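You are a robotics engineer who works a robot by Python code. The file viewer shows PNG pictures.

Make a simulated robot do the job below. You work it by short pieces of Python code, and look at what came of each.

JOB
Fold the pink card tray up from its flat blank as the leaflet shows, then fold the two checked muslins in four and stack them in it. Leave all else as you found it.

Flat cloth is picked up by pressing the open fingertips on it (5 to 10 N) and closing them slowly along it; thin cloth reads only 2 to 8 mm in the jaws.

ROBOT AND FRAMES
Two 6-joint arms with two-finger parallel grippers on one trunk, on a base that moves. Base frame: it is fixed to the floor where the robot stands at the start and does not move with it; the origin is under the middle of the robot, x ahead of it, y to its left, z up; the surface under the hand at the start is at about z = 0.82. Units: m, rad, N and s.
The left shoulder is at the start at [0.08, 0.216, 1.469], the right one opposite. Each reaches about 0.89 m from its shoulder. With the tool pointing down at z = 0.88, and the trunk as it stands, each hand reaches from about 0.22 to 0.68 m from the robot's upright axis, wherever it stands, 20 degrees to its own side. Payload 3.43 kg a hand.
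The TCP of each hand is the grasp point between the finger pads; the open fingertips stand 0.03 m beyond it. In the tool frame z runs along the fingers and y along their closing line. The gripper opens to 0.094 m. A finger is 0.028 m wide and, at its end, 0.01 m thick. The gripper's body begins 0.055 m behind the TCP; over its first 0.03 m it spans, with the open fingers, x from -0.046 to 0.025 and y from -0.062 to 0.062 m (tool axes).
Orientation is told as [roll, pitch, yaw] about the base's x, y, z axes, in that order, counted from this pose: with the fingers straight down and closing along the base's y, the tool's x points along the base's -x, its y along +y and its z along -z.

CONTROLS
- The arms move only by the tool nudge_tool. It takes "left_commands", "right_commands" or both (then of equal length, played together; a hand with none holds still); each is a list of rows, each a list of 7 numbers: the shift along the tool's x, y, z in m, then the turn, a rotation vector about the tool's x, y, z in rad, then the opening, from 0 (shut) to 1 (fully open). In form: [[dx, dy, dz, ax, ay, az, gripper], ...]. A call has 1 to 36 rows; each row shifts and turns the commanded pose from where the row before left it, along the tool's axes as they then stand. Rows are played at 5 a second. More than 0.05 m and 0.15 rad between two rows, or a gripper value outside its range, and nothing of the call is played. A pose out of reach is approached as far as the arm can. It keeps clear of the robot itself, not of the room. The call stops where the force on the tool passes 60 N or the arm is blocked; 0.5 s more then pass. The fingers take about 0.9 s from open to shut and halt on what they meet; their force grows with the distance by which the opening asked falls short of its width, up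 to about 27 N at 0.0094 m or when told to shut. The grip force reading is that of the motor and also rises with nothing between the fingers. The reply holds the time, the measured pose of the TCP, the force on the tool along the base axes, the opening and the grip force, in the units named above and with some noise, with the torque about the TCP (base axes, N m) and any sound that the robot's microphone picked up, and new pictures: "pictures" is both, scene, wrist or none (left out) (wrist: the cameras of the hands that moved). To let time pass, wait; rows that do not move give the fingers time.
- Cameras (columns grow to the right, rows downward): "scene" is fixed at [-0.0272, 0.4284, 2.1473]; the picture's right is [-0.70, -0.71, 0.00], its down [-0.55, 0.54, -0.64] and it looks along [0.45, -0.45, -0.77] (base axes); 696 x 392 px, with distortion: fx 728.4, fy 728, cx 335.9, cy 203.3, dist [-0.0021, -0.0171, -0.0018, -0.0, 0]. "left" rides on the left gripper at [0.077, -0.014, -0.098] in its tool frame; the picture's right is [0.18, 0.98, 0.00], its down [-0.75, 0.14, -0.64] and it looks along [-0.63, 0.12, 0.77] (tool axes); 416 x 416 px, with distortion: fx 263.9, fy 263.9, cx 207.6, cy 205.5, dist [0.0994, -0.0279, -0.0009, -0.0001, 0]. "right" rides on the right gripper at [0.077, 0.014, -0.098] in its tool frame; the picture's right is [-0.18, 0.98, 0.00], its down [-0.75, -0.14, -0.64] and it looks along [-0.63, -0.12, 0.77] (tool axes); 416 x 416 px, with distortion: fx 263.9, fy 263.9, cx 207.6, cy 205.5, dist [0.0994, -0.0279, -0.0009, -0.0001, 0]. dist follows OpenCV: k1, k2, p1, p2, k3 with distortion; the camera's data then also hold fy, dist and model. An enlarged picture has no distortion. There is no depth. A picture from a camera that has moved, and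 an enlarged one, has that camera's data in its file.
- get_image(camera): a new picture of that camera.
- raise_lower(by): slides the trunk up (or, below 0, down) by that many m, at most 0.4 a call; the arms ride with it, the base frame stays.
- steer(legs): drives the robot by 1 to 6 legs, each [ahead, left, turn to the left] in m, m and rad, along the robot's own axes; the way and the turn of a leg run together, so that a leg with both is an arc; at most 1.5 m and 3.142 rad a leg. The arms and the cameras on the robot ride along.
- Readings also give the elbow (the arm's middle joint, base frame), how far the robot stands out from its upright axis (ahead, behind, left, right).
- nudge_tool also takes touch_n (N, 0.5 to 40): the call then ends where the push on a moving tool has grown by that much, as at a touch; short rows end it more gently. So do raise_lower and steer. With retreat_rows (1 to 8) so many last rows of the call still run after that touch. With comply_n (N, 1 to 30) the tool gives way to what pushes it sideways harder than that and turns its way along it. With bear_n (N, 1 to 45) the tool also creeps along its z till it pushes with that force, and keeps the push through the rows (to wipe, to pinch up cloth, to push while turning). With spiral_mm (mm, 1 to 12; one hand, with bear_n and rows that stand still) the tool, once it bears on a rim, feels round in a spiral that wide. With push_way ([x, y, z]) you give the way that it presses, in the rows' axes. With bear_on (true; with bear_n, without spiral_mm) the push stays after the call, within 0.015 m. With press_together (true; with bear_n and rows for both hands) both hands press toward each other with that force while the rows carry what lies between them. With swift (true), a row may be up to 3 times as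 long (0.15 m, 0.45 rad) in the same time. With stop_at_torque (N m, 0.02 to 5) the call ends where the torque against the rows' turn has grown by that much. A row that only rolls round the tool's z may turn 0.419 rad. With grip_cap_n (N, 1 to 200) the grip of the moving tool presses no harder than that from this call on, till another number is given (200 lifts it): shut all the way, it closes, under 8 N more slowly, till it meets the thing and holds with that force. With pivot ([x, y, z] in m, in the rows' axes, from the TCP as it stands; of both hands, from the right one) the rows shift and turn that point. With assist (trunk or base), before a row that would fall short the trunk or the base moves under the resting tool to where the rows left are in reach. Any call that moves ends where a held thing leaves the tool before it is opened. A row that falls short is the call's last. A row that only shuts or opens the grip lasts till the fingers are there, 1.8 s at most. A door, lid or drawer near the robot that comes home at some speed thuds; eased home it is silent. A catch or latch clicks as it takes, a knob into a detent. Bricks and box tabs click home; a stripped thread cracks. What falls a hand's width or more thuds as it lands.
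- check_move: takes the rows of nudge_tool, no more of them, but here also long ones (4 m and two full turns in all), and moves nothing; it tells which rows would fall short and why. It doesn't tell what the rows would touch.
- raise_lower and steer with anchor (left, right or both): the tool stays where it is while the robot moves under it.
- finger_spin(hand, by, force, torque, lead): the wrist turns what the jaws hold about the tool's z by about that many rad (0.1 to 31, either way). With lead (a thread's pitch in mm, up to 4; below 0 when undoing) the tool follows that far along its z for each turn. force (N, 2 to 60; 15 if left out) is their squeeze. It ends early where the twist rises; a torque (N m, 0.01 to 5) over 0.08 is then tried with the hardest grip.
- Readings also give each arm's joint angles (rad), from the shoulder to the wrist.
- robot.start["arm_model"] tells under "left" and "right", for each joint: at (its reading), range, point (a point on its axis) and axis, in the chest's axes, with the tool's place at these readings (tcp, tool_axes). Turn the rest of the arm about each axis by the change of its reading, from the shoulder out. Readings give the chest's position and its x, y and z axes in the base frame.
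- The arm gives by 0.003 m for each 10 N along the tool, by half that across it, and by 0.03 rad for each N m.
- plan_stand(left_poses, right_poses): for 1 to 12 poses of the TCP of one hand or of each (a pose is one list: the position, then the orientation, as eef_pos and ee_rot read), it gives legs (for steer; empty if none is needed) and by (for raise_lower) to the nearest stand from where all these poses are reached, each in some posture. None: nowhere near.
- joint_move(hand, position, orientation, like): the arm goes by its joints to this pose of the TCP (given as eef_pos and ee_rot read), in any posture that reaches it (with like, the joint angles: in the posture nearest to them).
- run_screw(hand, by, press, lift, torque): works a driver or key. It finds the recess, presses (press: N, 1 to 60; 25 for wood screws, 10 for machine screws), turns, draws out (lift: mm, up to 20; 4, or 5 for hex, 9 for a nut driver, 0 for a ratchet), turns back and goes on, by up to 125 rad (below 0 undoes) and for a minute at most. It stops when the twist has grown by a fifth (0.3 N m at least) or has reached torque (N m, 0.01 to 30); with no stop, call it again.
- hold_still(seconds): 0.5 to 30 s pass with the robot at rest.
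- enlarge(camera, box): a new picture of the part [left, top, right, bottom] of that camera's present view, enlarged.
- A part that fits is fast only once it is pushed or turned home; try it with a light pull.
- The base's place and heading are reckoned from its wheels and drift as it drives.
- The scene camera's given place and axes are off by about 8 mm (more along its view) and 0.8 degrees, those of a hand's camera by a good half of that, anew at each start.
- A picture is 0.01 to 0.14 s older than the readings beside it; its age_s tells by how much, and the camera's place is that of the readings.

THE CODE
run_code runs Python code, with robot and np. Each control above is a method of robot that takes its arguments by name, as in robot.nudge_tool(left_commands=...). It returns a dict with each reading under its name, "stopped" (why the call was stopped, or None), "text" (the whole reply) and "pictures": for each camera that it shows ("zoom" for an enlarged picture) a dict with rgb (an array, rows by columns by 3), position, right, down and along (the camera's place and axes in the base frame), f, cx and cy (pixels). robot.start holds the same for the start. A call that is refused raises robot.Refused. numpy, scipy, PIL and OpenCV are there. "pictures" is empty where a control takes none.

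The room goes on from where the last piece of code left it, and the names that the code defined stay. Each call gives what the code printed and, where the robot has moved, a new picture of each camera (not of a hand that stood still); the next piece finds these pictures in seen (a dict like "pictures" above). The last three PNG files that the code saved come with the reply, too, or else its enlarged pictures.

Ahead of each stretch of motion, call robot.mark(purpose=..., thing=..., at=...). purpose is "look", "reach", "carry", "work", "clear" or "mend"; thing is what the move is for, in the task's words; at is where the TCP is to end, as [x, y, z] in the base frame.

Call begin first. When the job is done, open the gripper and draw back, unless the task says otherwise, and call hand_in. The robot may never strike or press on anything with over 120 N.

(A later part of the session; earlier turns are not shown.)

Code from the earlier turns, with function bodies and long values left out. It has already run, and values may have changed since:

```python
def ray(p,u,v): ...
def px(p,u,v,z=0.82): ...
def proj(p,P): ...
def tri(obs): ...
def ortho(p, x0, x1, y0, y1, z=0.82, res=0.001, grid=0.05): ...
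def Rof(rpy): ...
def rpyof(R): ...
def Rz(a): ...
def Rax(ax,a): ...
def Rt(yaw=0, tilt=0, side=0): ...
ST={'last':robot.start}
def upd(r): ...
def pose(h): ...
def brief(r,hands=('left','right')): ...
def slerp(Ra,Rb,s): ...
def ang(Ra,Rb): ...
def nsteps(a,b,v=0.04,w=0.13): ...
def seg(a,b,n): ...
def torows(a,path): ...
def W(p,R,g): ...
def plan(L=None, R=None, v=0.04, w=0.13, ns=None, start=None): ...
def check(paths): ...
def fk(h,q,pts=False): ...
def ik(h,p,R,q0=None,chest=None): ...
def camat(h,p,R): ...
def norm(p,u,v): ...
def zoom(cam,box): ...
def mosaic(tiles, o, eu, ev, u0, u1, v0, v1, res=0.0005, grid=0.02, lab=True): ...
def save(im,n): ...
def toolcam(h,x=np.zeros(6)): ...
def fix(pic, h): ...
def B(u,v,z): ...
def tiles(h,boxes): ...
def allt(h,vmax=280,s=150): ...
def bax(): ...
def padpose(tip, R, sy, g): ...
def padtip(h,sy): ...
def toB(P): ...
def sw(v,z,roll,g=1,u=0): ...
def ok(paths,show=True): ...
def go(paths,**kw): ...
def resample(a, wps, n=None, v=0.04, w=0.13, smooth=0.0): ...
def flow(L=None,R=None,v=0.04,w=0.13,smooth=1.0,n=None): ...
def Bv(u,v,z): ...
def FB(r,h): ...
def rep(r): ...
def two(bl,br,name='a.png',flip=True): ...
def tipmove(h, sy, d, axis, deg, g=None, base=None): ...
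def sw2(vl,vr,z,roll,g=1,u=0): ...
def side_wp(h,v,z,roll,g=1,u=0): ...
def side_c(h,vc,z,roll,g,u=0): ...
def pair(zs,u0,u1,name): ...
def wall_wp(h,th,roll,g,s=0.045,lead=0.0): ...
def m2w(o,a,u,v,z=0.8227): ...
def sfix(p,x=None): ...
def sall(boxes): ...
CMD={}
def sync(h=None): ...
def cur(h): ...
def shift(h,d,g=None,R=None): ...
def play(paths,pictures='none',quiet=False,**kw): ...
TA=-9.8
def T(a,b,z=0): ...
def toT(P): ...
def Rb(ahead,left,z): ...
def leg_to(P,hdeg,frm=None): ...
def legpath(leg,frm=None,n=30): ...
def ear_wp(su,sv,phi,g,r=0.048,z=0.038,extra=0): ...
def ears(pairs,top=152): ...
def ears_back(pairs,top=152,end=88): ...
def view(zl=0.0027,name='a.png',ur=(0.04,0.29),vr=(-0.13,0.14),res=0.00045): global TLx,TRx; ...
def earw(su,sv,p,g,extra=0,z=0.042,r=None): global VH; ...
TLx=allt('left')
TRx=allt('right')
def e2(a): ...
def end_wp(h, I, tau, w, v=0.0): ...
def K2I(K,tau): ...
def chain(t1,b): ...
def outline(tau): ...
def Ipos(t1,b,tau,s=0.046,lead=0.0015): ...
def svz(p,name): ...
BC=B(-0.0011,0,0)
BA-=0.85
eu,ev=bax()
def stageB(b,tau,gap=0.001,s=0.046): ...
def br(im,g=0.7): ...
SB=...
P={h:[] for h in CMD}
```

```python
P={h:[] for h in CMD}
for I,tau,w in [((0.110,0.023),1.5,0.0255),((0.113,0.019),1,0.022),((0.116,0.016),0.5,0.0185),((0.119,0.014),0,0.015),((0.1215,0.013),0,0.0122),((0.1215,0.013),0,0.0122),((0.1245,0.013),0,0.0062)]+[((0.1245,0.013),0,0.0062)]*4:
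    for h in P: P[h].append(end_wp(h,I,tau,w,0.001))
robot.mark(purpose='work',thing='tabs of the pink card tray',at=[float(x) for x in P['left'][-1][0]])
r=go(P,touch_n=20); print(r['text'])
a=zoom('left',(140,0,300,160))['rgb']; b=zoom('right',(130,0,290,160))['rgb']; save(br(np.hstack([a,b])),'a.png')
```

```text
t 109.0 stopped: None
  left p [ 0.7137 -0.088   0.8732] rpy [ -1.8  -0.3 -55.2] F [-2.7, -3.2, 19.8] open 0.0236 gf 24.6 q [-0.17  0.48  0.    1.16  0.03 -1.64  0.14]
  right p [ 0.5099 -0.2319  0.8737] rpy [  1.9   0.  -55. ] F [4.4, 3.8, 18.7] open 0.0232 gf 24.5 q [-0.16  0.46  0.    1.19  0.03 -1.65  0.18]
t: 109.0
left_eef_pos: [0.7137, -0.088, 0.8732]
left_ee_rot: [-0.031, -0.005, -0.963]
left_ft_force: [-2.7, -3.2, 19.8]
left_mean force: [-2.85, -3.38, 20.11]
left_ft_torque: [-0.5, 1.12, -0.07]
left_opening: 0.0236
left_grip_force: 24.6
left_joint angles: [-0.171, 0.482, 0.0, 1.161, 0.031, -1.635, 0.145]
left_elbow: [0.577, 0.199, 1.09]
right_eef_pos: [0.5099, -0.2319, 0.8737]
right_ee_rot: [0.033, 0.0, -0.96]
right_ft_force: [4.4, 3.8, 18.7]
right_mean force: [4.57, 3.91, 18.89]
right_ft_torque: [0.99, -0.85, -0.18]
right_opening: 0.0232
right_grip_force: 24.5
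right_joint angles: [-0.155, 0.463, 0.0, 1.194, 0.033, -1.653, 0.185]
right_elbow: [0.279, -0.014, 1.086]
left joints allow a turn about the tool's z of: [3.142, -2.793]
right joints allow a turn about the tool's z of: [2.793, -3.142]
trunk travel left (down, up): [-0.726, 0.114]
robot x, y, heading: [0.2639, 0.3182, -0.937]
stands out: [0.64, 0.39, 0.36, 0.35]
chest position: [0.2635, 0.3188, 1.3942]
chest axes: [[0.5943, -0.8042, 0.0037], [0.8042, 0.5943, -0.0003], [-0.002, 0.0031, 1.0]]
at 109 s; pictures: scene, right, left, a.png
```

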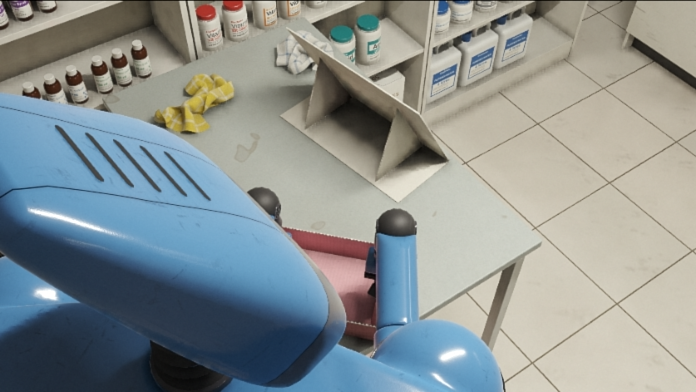

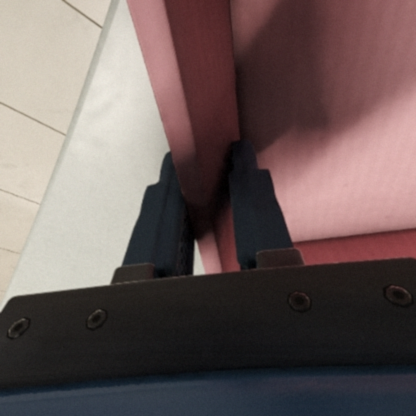

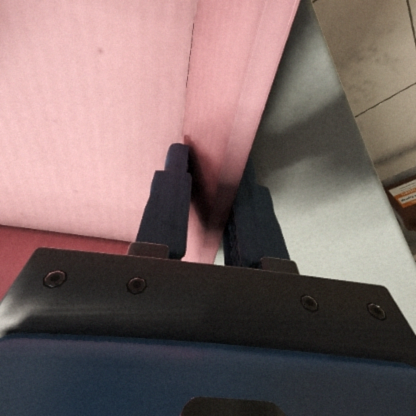

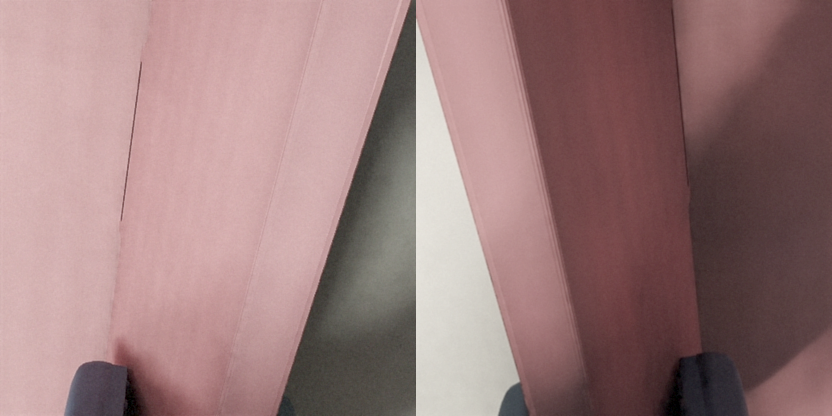

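```python
P={h:[] for h in CMD}
for z in (0.016,0.019,0.0215,0.0235,0.0245,0.0245,0.0245,0.0245):
    for h in P: P[h].append(end_wp(h,(0.1245,z),0,0.0062,0.001))
r=go(P); print(r['text'][-300:])
a=zoom('left',(140,0,300,160))['rgb']; b=zoom('right',(130,0,290,160))['rgb']; save(br(np.hstack([a,b])),'a.png')
```

```text
t 111.3 stopped: None
  left p [ 0.7144 -0.0878  0.8745] rpy [ -1.6  -0.3 -55.2] F [-3.1, -4.3, 0.4] open 0.0205 gf 21.1 q [-0.17  0.47  0.    1.19  0.03 -1.65  0.14]
  right p [ 0.5094 -0.2331  0.8741] rpy [  1.6   0.1 -55. ] F [3.1, 2.0, -0.1] open 0.022 gf 21.5 q [-0.16  0.45  0.    1.22  0.03 -1.67  0.18]
urn about the tool's z of: [2.793, -3.142]
trunk travel left (down, up): [-0.726, 0.114]
robot x, y, heading: [0.2639, 0.3182, -0.937]
stands out: [0.64, 0.39, 0.36, 0.35]
chest position: [0.2663, 0.3145, 1.3941]
chest axes: [[0.5943, -0.8042, -0.0004], [0.8042, 0.5943, 0.0], [0.0002, -0.0003, 1.0]]
at 111 s; pictures: scene, left, a.png
```

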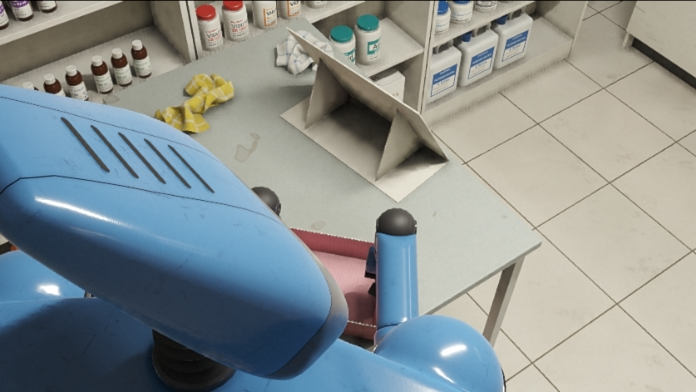

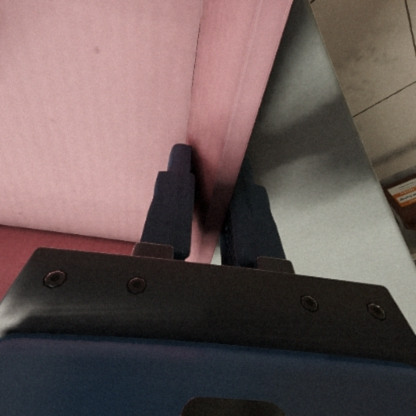

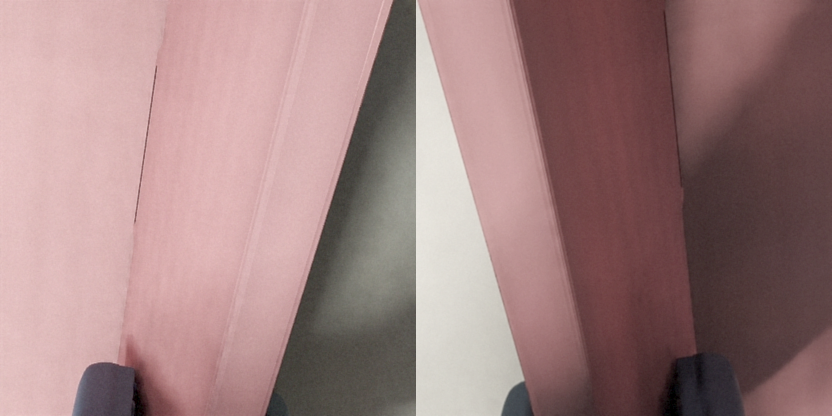

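```python
def ends(name='a.png',zs=(0.003,0.069),ur=(0.09,0.15),vr=(0.0,0.09)):
    global TLx,TRx
    TLx=tiles('left',[(140,0,230,90),(220,0,310,90),(130,80,220,170),(210,80,300,170),(60,0,150,90)]); TRx=tiles('right',[(110,0,200,90),(190,0,280,90),(120,80,210,170),(200,80,290,170),(270,0,360,90)])
    rows=[]
    for z in zs:
        a=mosaic(TLx,B(0,0,z),eu,ev,ur[0],ur[1],vr[0],vr[1],res=0.0002,grid=0.005); c=mosaic(TRx,B(0,0,z),eu,ev,-ur[1],-ur[0],vr[0],vr[1],res=0.0002,grid=0.005)
        hh=min(a.shape[0],c.shape[0]); rows.append(np.hstack([c[:hh,:300],a[:hh,:300]]))
    save(br(np.vstack(rows),0.8),name)
ends()
print(toB(padtip('left',-1)),toB(padtip('left',1)),toB(padtip('right',1)),toB(padtip('right',-1)),toB(TLx[0]['position']),toB(TRx[0]['position']))
print(ST['last']['left_ft_torque'],ST['last']['right_ft_torque'])
save(br(zoom('scene',(340,295,390,345))['rgb']),'b.png')
```

```text
[0.1144 0.001  0.0248] [0.1349 0.0009 0.0242] [-0.114   0.0001  0.0244] [-0.1359  0.0002  0.0238] [0.1144 0.0814 0.1518] [-0.1163  0.0745  0.1448]
[-0.59, 1.03, 0.04] [0.98, -1.09, -0.24]
at 111 s; pictures: a.png, b.png
```

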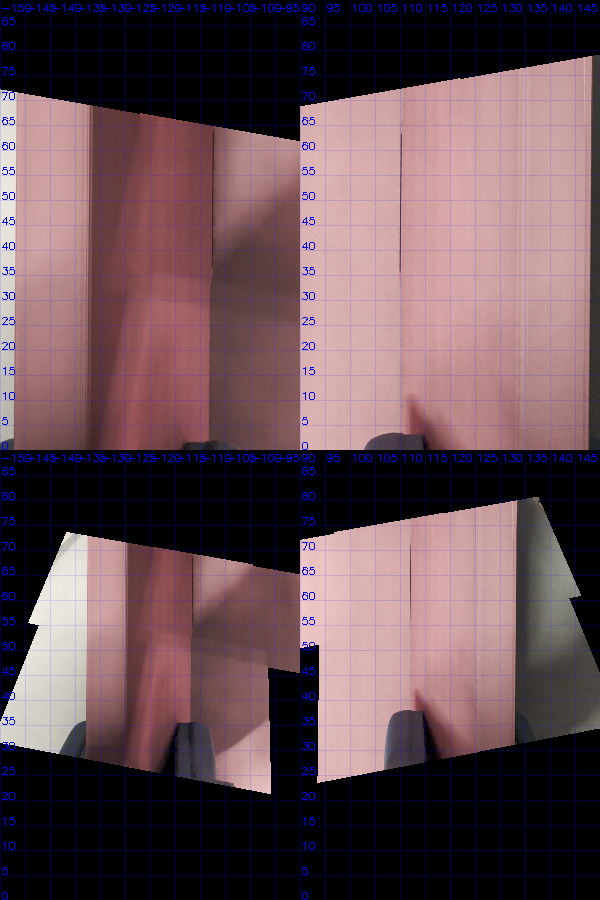

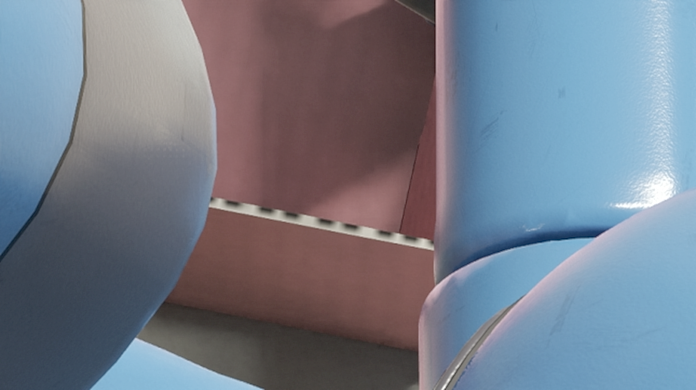

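```python
P={h:[] for h in CMD}
seq=[((0.114,0.0245),0,0.024),((0.1105,0.0245),0,0.029),((0.1095,0.022),0,0.031),((0.1085,0.016),0,0.032),((0.108,0.010),0,0.032),((0.108,0.010),0,0.032),
     ((0.111,0.0105),0,0.029),((0.114,0.011),-0.5,0.026),((0.117,0.0115),-1,0.023),((0.120,0.012),-1.5,0.020),((0.123,0.012),-2,0.017)]+[((0.123,0.012),-2,0.017)]*3
for I,tau,w in seq:
    for h in P: P[h].append(end_wp(h,I,tau,w,0.001))
robot.mark(purpose='work',thing='tabs of the pink card tray',at=[float(x) for x in P['left'][-1][0]])
r=go(P); print(r['text'][-200:]); print([k for k in r.keys() if 'sound' in k.lower()])
print(toB(padtip('left',-1)),toB(padtip('left',1)),toB(padtip('right',1)),toB(padtip('right',-1)),r['left_ft_torque'],r['right_ft_torque'])
ends()
```

```text
t 114.3 stopped: None
  left p [ 0.7163 -0.0866  0.8618] rpy [  0.9   0.2 -55.2] F [-6.1, -5.2, 0.6] open 0.0203 gf 8.6 q [-0.18  0.48  0.    1.13 -0.02 -1.62  0.16]
  right p [ 0.5075 -0.2344  0.8621] rpy [ -1.    0.3 -55. ] F [2.8, 3.1, 0.6] open 0.0203 gf 8.8 q [-0.17  0.46  0.    1.17 -0.02 -1.64  0.2 ]
ading: [0.2639, 0.3182, -0.937]
stands out: [0.64, 0.39, 0.36, 0.35]
chest position: [0.2661, 0.3145, 1.3941]
chest axes: [[0.5943, -0.8042, -0.0003], [0.8042, 0.5943, 0.0001], [0.0001, -0.0003, 1.0]]
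[]
[0.1181 0.0011 0.0116] [0.1384 0.001  0.012 ] [-0.1185  0.0003  0.0119] [-0.1387  0.0003  0.0123] [-0.4, 0.52, 0.05] [0.56, -0.74, -0.13]
at 114 s; pictures: scene, right, left, a.png
```

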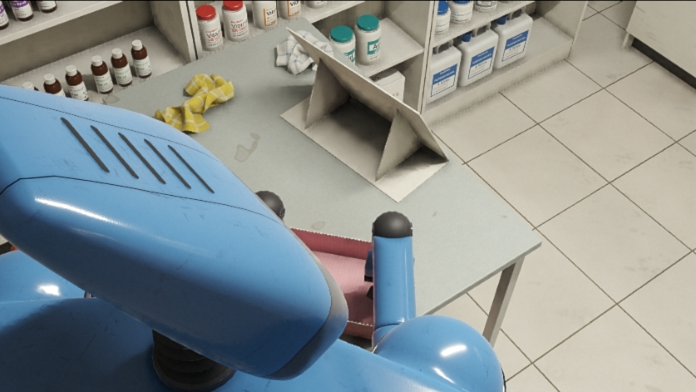

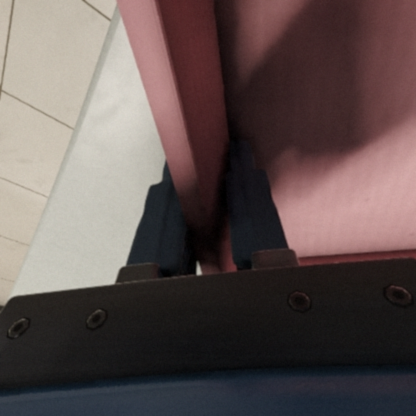

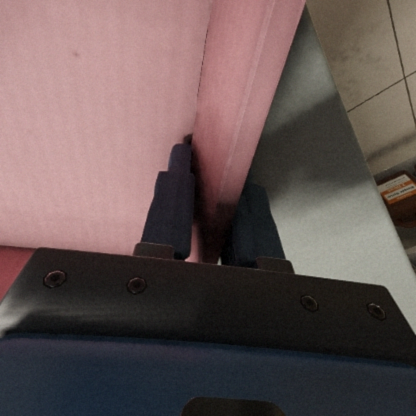

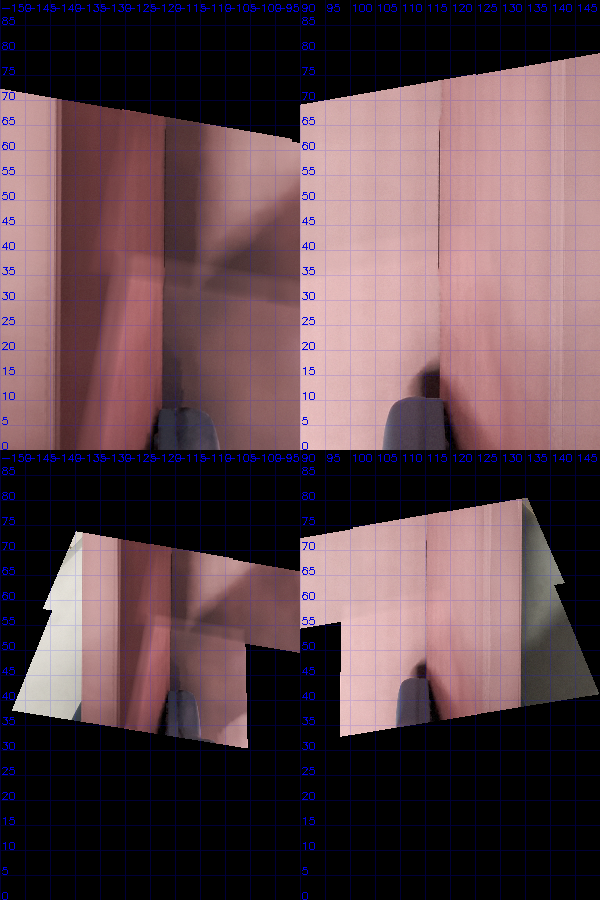

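```python
STD=('t:','left','right','trunk','robot x','stands out','chest')
def extra(r): print('  extra:',[l for l in r['text'].split('\n') if not l.startswith(STD) or 'sound' in l.lower()])
for c,w in [(0.1335,0.0135),(0.1355,0.0105)]:
    P={h:[end_wp(h,(c-w/2,0.0125),-2.5,w,0.001)]*4 for h in CMD}
    r=play(P); extra(r)
    print(toB(padtip('left',-1)),toB(padtip('left',1)),toB(padtip('right',1)),toB(padtip('right',-1)),r['left_ft_torque'],r['right_ft_torque'])
    if r['text'].count('click')>=2: break
ends()
```

```text
t 115.2 stopped: None
  left p [ 0.7181 -0.0853  0.8627] rpy [  1.7   0.  -55. ] F [-4.6, -6.3, 0.6] open 0.016 gf 6.9 q [-0.19  0.48  0.    1.14 -0.03 -1.62  0.16]
  right p [ 0.5058 -0.2354  0.8621] rpy [ -1.9  -0.1 -54.9] F [3.6, 3.6, 0.1] open 0.016 gf 7.7 q [-0.17  0.46  0.    1.18 -0.03 -1.64  0.2 ]
  extra: []
[0.1229 0.001  0.0125] [0.1388 0.001  0.013 ] [-0.123   0.0002  0.0119] [-0.139   0.0002  0.0124] [-0.13, 0.4, -0.06] [0.59, -0.6, -0.03]
t 116.1 stopped: None
  left p [ 0.7184 -0.0854  0.862 ] rpy [  1.8   0.  -55.2] F [-7.5, -7.8, 0.5] open 0.0146 gf 13.5 q [-0.19  0.48  0.    1.14 -0.03 -1.62  0.16]
  right p [ 0.5051 -0.2356  0.8624] rpy [ -1.9  -0.1 -54.9] F [6.7, 5.5, 0.0] open 0.0146 gf 12.2 q [-0.17  0.46  0.    1.18 -0.03 -1.64  0.19]
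  extra: []
[0.1238 0.0008 0.0118] [0.1384 0.0007 0.0122] [-0.1244  0.0005  0.0122] [-0.139   0.0005  0.0127] [0.02, 0.36, -0.09] [0.45, -0.42, -0.06]
at 116 s; pictures: scene, right, left, a.png
```

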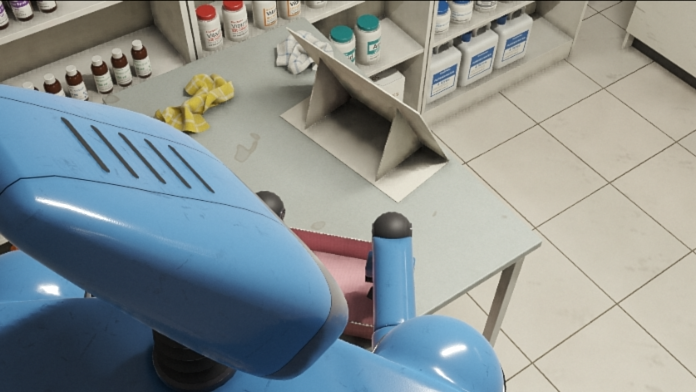

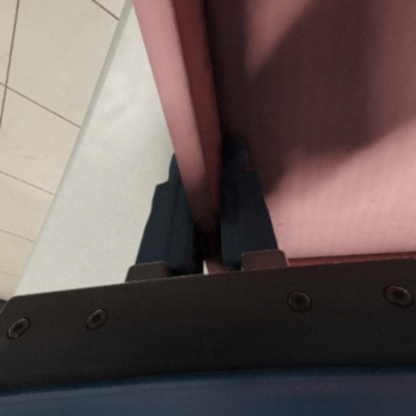

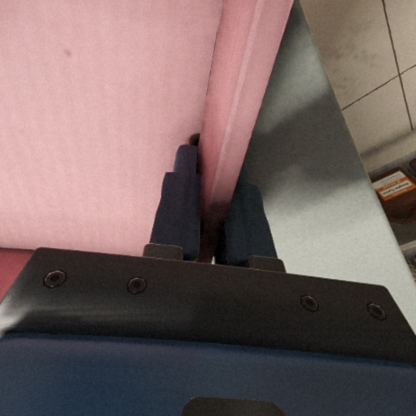

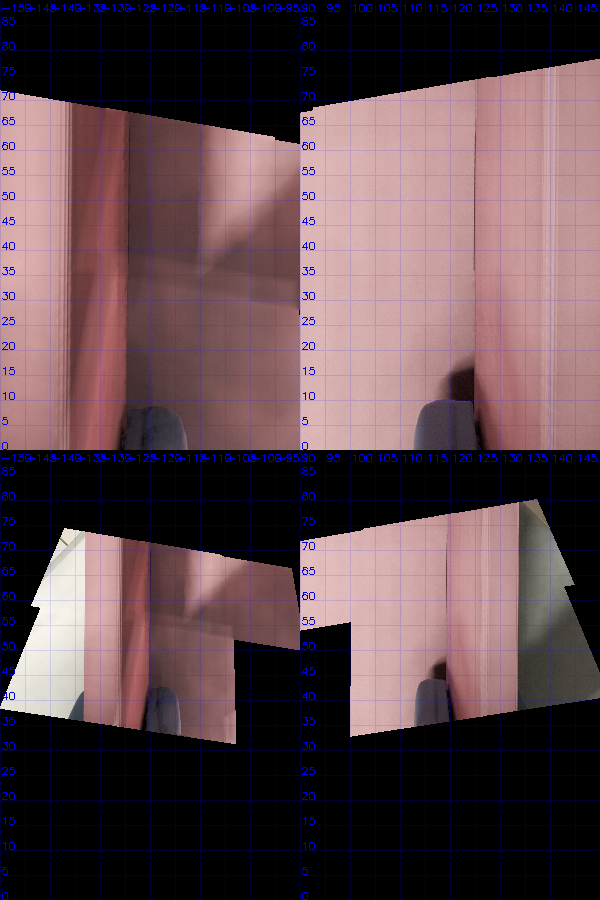

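```python
c,w=0.1355,0.0105
P={h:[end_wp(h,(c-w/2,z),-2.5,w,0.001) for z in (0.011,0.009,0.007,0.005,0.004,0.004,0.004)] for h in CMD}
r=play(P); extra(r)
print(toB(padtip('left',-1)),toB(padtip('left',1)),toB(padtip('right',1)),toB(padtip('right',-1)),r['left_ft_torque'],r['right_ft_torque'])
ends()
```

```text
t 117.6 stopped: None
  left p [ 0.718  -0.085   0.8611] rpy [  1.6  -0.2 -55.3] F [-8.6, -7.4, 13.9] open 0.0144 gf 12.3 q [-0.18  0.49  0.    1.12 -0.03 -1.61  0.15]
  right p [ 0.5049 -0.2355  0.8612] rpy [ -1.7  -0.4 -54.9] F [6.1, 5.4, 13.4] open 0.0146 gf 11.6 q [-0.17  0.46  0.    1.16 -0.03 -1.62  0.19]
  extra: []
[0.1237 0.0013 0.0109] [0.1381 0.0012 0.0113] [-0.1245  0.0005  0.011 ] [-0.139   0.0005  0.0114] [0.07, 0.53, -0.18] [0.64, -0.45, -0.11]
at 118 s; pictures: scene, a.png
```

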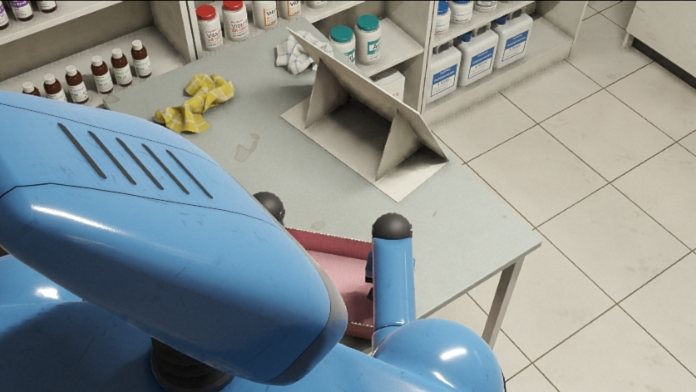

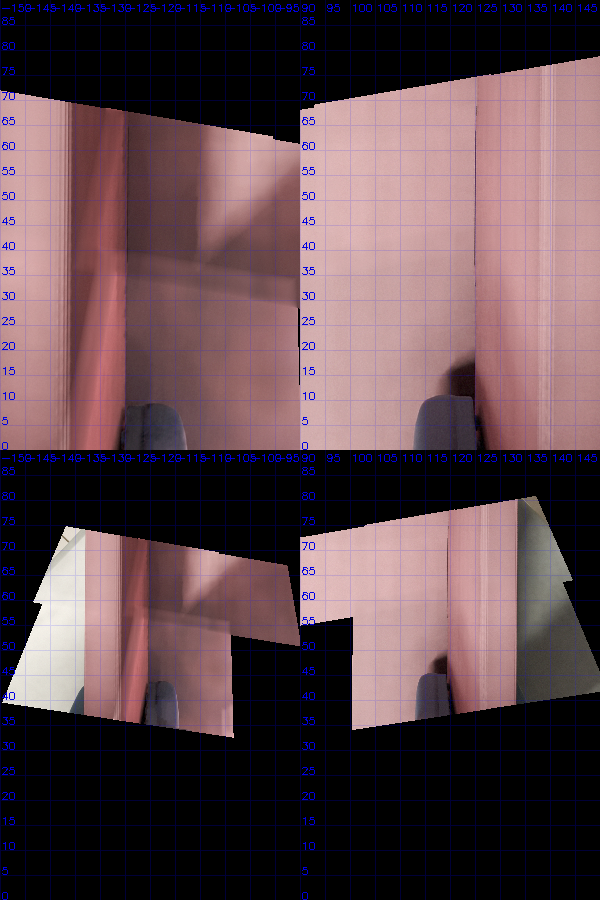

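```python
pl=fix(robot.get_image(camera='left')['pictures']['left'],'left'); pr_=fix(robot.get_image(camera='right')['pictures']['right'],'right')
ims=[]
for h,pc,s in (('right',pr_,-1),('left',pl,1)):
    row=[]
    for v in (0.068,0.034):
        u0,v0=proj(pc,B(s*0.124,v,0.003))[0]; u0=np.clip(u0,20,396); v0=np.clip(v0,20,396)
        im=zoom(h,(u0-20,v0-20,u0+20,v0+20))['rgb'].astype(float); lo,hi=np.percentile(im,0.5),np.percentile(im,99.9)
        row.append((np.clip((im-lo*0.8)/(hi-lo*0.8),0,1)*255).astype(np.uint8))
    ims.append(np.vstack(row))
save(np.hstack(ims),'a.png')
save(br(zoom('scene',(345,300,385,340))['rgb'],0.6),'b.png')
```

```text
at 118 s; pictures: a.png, b.png
```

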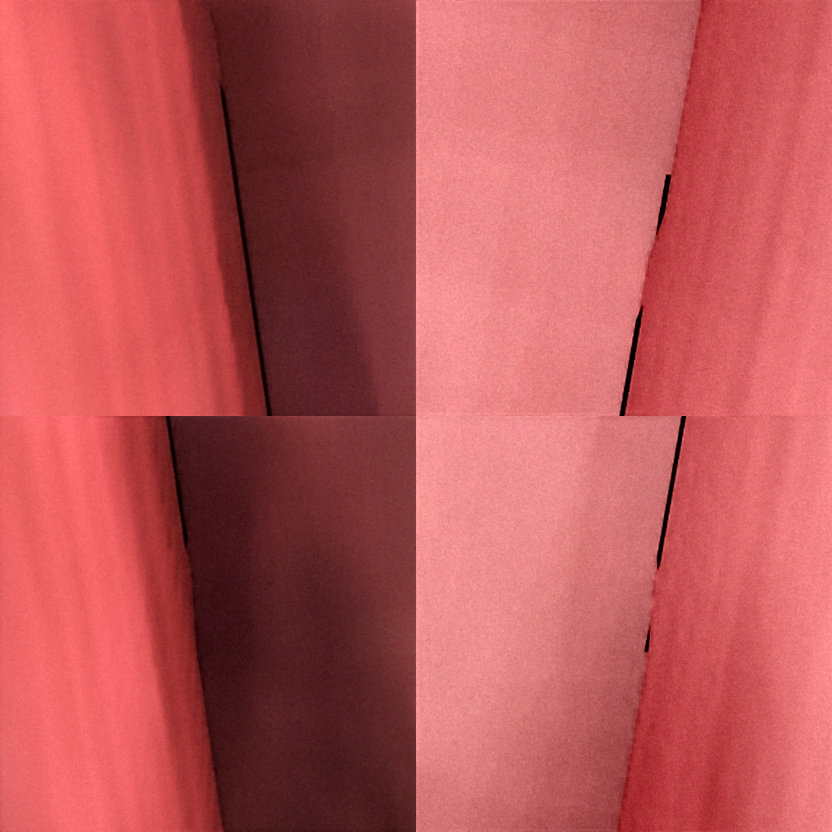

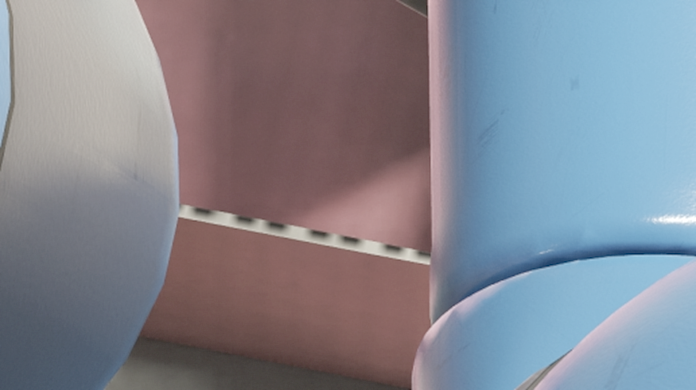

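```python
def st(r): print(toB(padtip('left',-1)),toB(padtip('left',1)),toB(padtip('right',1)),toB(padtip('right',-1)),r['left_ft_torque'],r['right_ft_torque'])
seq=[(0.1355,0.0105,-3,0.008),(0.1365,0.0105,-4.5,0.0105),(0.138,0.0105,-6,0.0105),(0.1395,0.0105,-7,0.0105),(0.1395,0.0105,-7,0.0105),(0.1395,0.0105,-7,0.0105)]
P={h:[end_wp(h,(c-w/2,z),t,w,0.001) for c,w,t,z in seq] for h in CMD}
r=play(P); extra(r); st(r)
def feet(name='a.png',vs=(0.068,0.034)):
    pl=fix(robot.get_image(camera='left')['pictures']['left'],'left'); pr_=fix(robot.get_image(camera='right')['pictures']['right'],'right'); ims=[]
    for h,pc,s in (('right',pr_,-1),('left',pl,1)):
        row=[]
        for v in vs:
            u0,v0=proj(pc,B(s*0.124,v,0.003))[0]; u0=np.clip(u0,22,394); v0=np.clip(v0,22,394)
            im=zoom(h,(u0-22,v0-22,u0+22,v0+22))['rgb'].astype(float); lo,hi=np.percentile(im,0.5),np.percentile(im,99.9)
            row.append((np.clip((im-lo*0.6)/(hi-lo*0.6),0,1)*255).astype(np.uint8))
        ims.append(np.vstack(row))
    save(np.hstack(ims),name)
feet()
```

```text
t 118.9 stopped: None
  left p [ 0.7189 -0.085   0.861 ] rpy [  5.2   0.  -55.1] F [-13.1, -10.9, 1.1] open 0.0157 gf 15.1 q [-0.21  0.49  0.    1.12 -0.09 -1.62  0.18]
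  right p [ 0.5052 -0.2367  0.8617] rpy [ -5.3  -0.1 -54.8] F [10.0, 7.1, -0.5] open 0.0157 gf 14.7 q [-0.19  0.47  0.    1.15 -0.09 -1.64  0.21]
  extra: []
[0.1257 0.0008 0.0104] [0.1413 0.0008 0.0118] [-0.1263 -0.0005  0.0111] [-0.1419 -0.0005  0.0126] [-0.25, 0.58, -0.04] [0.82, -0.89, -0.17]
at 119 s; pictures: scene, right, left, a.png
```

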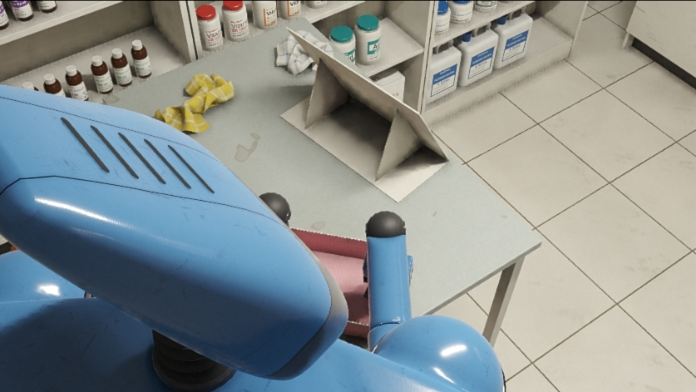

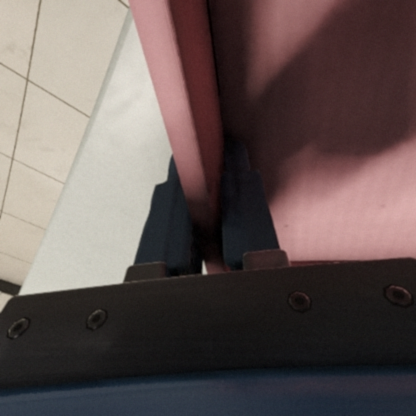

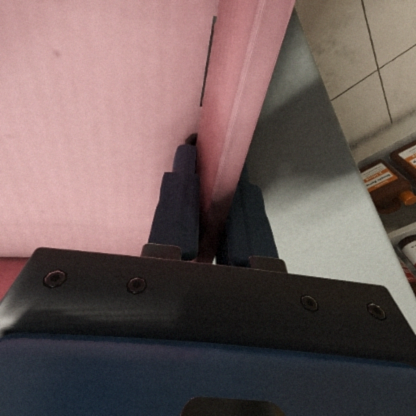

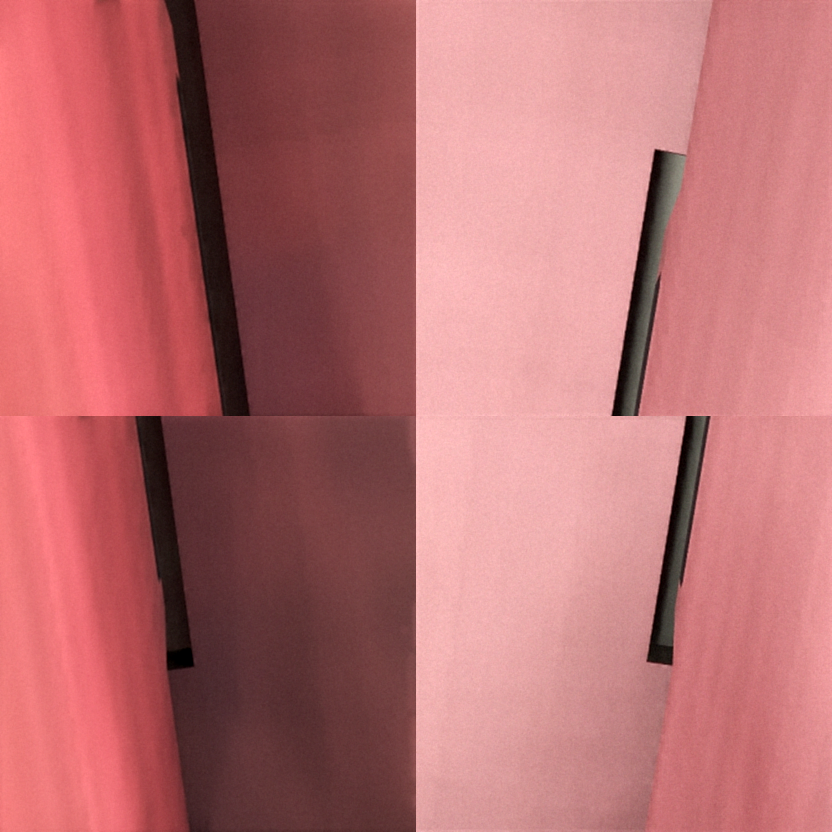

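```python
seq=[(0.1385,0.0105,-7,0.0085),(0.138,0.0105,-7,0.0065),(0.1378,0.0105,-7,0.0045),(0.1378,0.0105,-7,0.003),(0.1378,0.0105,-7,0.003),(0.1378,0.0105,-7,0.003)]
P={h:[end_wp(h,(c-w/2,z),t,w,0.001) for c,w,t,z in seq] for h in CMD}
r=play(P); extra(r); st(r); feet()
```

```text
t 120.2 stopped: None
  left p [ 0.7188 -0.0852  0.8607] rpy [  5.4  -0.2 -55.2] F [-6.3, -8.3, 13.3] open 0.0155 gf 15.6 q [-0.21  0.5   0.    1.1  -0.09 -1.61  0.18]
  right p [ 0.5052 -0.2362  0.8609] rpy [ -5.5  -0.2 -54.9] F [2.8, 4.8, 14.1] open 0.0155 gf 14.4 q [-0.2   0.48  0.    1.13 -0.09 -1.63  0.22]
  extra: []
[0.1257 0.0006 0.0101] [0.1411 0.0005 0.0116] [-0.1262 -0.0001  0.0103] [-0.1416 -0.0001  0.0118] [-0.09, 0.63, -0.11] [0.74, -0.78, -0.16]
at 120 s; pictures: scene, a.png
```

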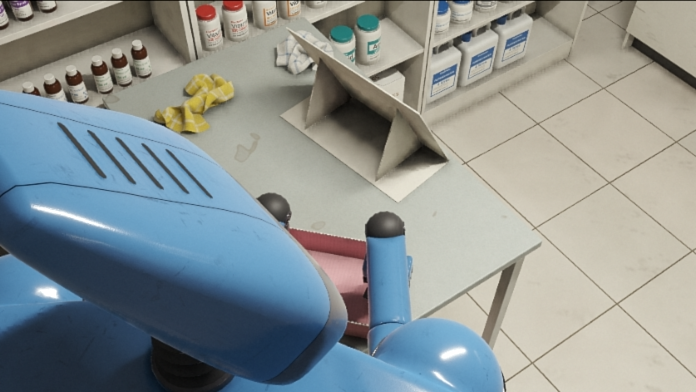

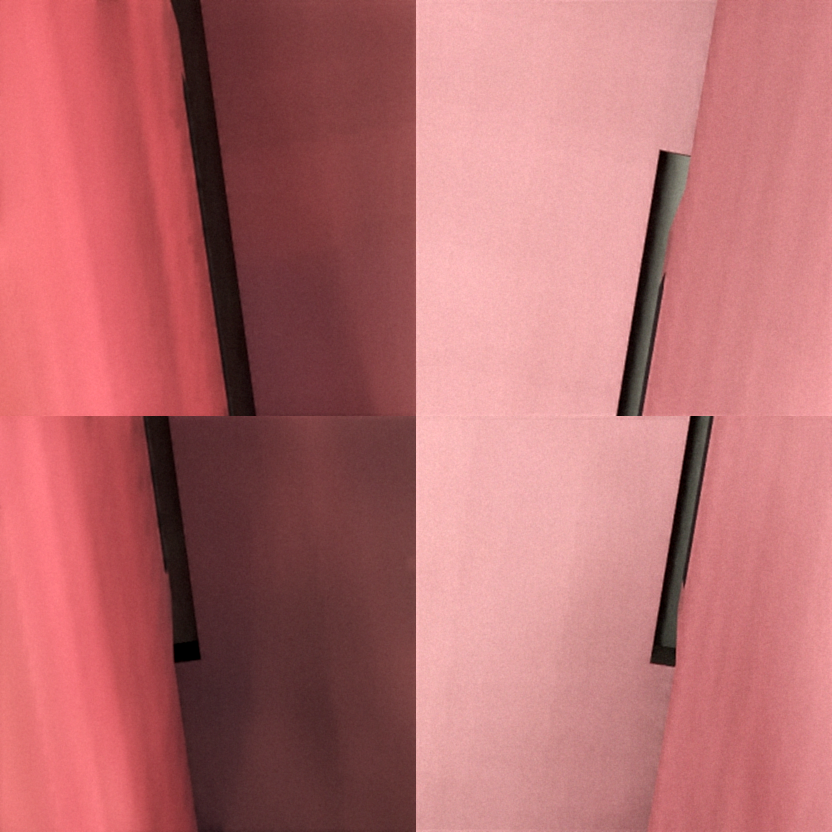

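```python
seq=[(0.1378,0.0138,-6.5,0.002),(0.1382,0.0138,-6.5,0.0005),(0.1385,0.0138,-6.5,-0.001),(0.1385,0.0138,-6.5,-0.002),(0.1385,0.0138,-6.5,-0.002),(0.1385,0.0138,-6.5,-0.002)]
P={h:[end_wp(h,(c-w/2,z),t,w,0.001) for c,w,t,z in seq] for h in CMD}
r=play(P); extra(r); st(r); feet()
```

```text
t 122.4 stopped: None
  left p [ 0.7198 -0.0853  0.8545] rpy [  5.5  -0.3 -54.9] F [-6.1, -8.2, 12.7] open 0.0167 gf 7.5 q [-0.21  0.49  0.    1.08 -0.1  -1.59  0.18]
  right p [ 0.5055 -0.2369  0.8549] rpy [ -5.7  -0.6 -54.9] F [6.7, 1.2, 9.7] open 0.0167 gf 7.4 q [-0.2   0.47  0.    1.12 -0.1  -1.61  0.22]
  >> heard: click, click, click, click
  extra: ['heard: click, click, click, click']
[ 0.1259 -0.0001  0.0038] [ 0.1425 -0.0001  0.0054] [-0.1258 -0.0011  0.0042] [-0.1425 -0.0011  0.0059] [-0.31, 0.54, -0.04] [0.66, -0.73, 0.03]
at 122 s; pictures: scene, right, left, a.png
```

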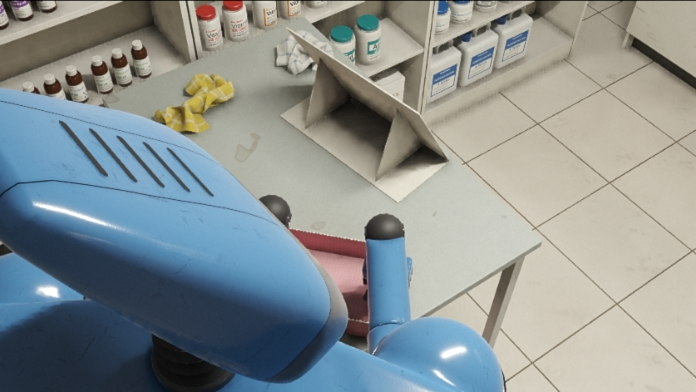

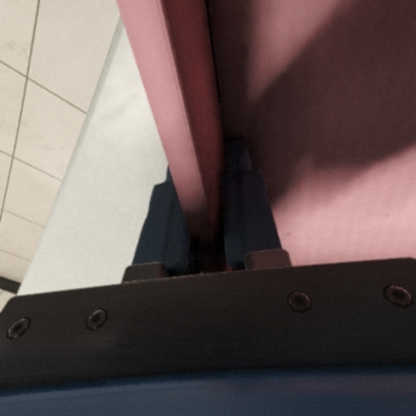

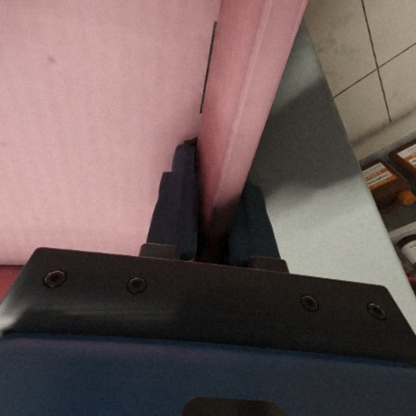

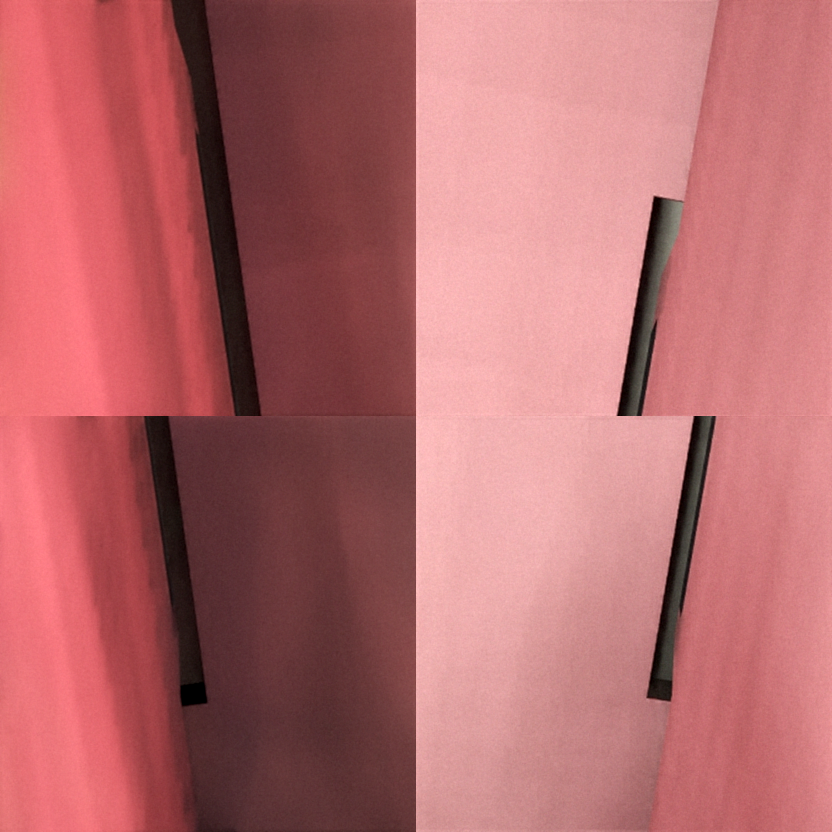

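```python
robot.mark(purpose='clear',thing='pink card tray',at=[float(x) for x in end_wp('left',(0.116,0.012),0,0.025)[0]])
seq=[(0.135,0.019,-5,0.002),(0.132,0.023,-3,0.006),(0.129,0.026,-1,0.010),(0.1285,0.027,0,0.014),(0.1285,0.027,0,0.014)]
P={h:[end_wp(h,(c-w/2,z),t,w,0.001) for c,w,t,z in seq] for h in CMD}
r=play(P); extra(r); st(r); feet()
save(br(zoom('scene',(285,222,405,350))['rgb'],0.8),'b.png')
```

```text
t 123.7 stopped: None
  left p [ 0.7174 -0.0856  0.8642] rpy [  0.1   0.  -55. ] F [1.6, -0.1, 0.3] open 0.0266 gf 0.1 q [-0.18  0.48  0.    1.15 -0.   -1.63  0.15]
  right p [ 0.5064 -0.2348  0.8638] rpy [  0.1   0.1 -55. ] F [-2.9, 0.4, 0.1] open 0.0265 gf 0.0 q [-0.16  0.45  0.    1.18  0.   -1.64  0.18]
  extra: []
[0.116  0.0012 0.0142] [0.1426 0.0012 0.0142] [-0.1159  0.0005  0.0138] [-0.1424  0.0005  0.0138] [-0.14, 0.19, -0.24] [0.04, -0.5, -0.23]
at 124 s; pictures: scene, right, left, a.png, b.png
```

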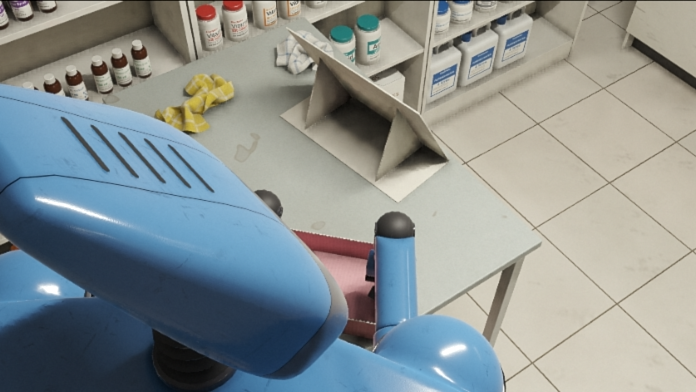

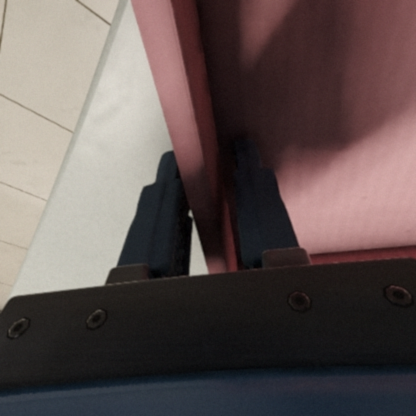

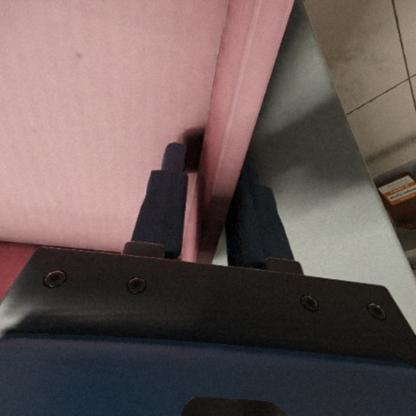

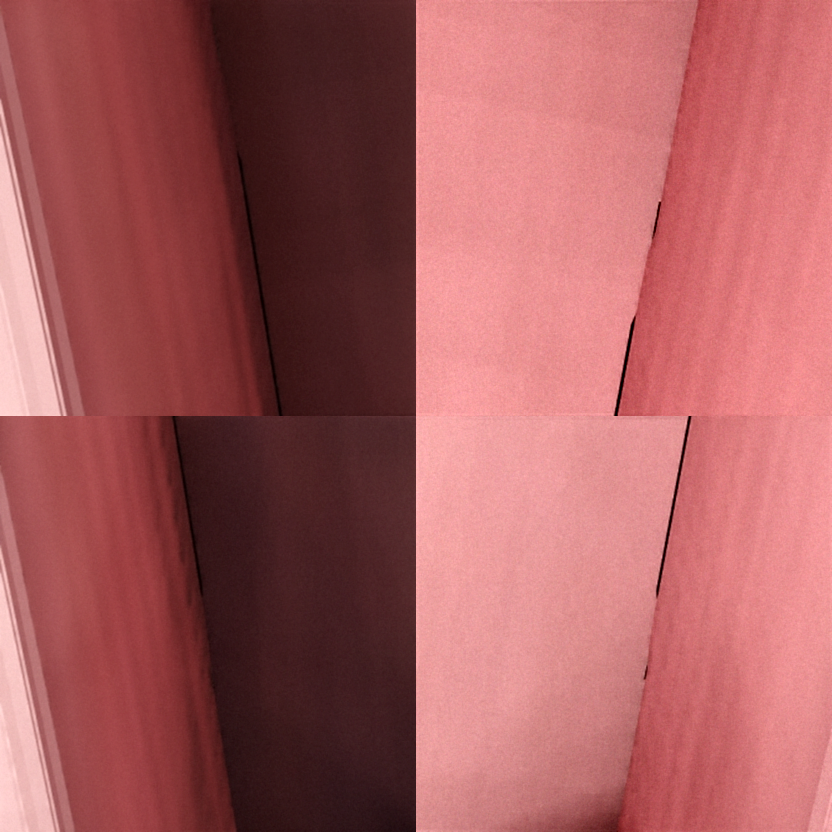

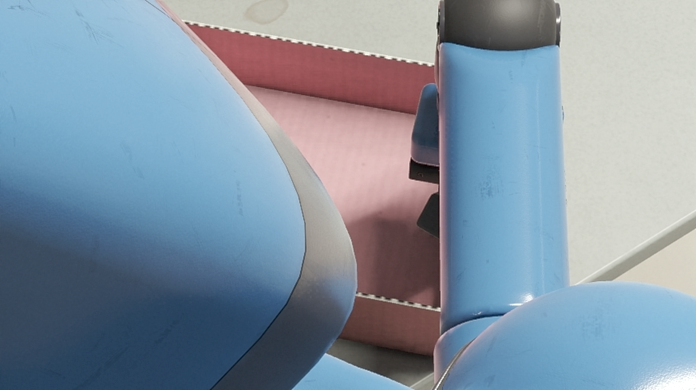

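```python
ends()
TSx=sall([(285,222,405,290),(325,280,405,350)])
save(br(mosaic(TSx,B(0,0,0.065),eu,ev,-0.16,0.06,-0.13,0.13,res=0.0004,grid=0.01),0.8),'b.png')
```

```text
at 124 s; pictures: a.png, b.png
```

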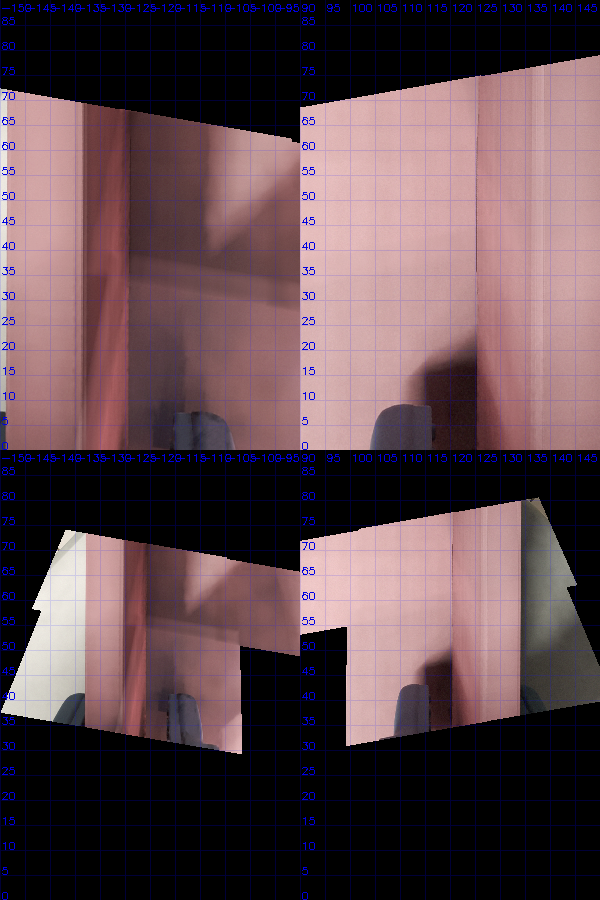

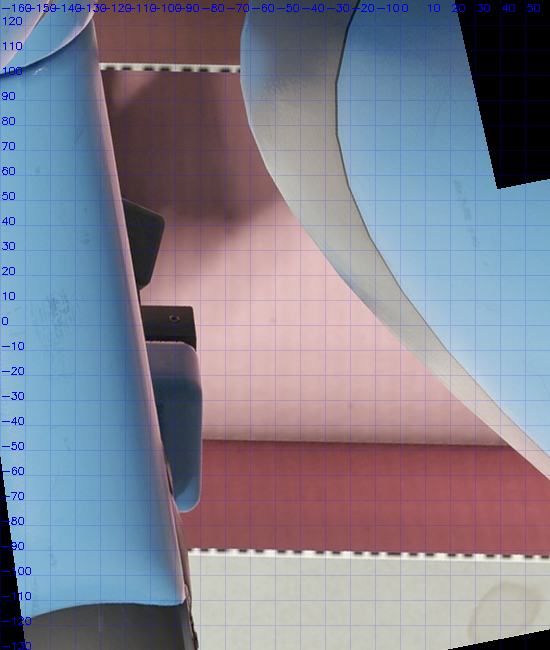

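```python
BC0,BA0=BC.copy(),BA; BC1=T(0.128,0.185); BC1[2]=0.82; BA1=TA+90
gp=lambda h:end_wp(h,(0.1288-0.00575,0.014),0,0.0115,0.001)
P={h:[gp(h)]*4 for h in CMD}
for s in np.linspace(0,1,11)[1:]:
    e=0.5-0.5*np.cos(np.pi*s); BC=BC0+(BC1-BC0)*e; BA=BA0+(BA1-BA0)*e
    for h in P: P[h].append(gp(h))
eu,ev=bax()
robot.mark(purpose='carry',thing='pink card tray',at=[float(x) for x in P['left'][-1][0]])
r=go(P); extra(r)
```

```text
t 127.4 stopped: None
  left p [ 0.5881 -0.0474  0.8639] rpy [-0.1  0.  -9.7] F [0.6, 1.1, 2.0] open 0.014 gf 6.3 q [-0.4   0.23  0.    1.52  0.   -1.75  1.17]
  right p [ 0.5446 -0.3033  0.8635] rpy [ 0.1  0.2 -9.7] F [-2.5, -2.1, -1.4] open 0.0139 gf 6.4 q [-0.12  0.78  0.    0.6   0.   -1.39 -0.64]
  extra: []
at 127 s; pictures: scene, right, left
```

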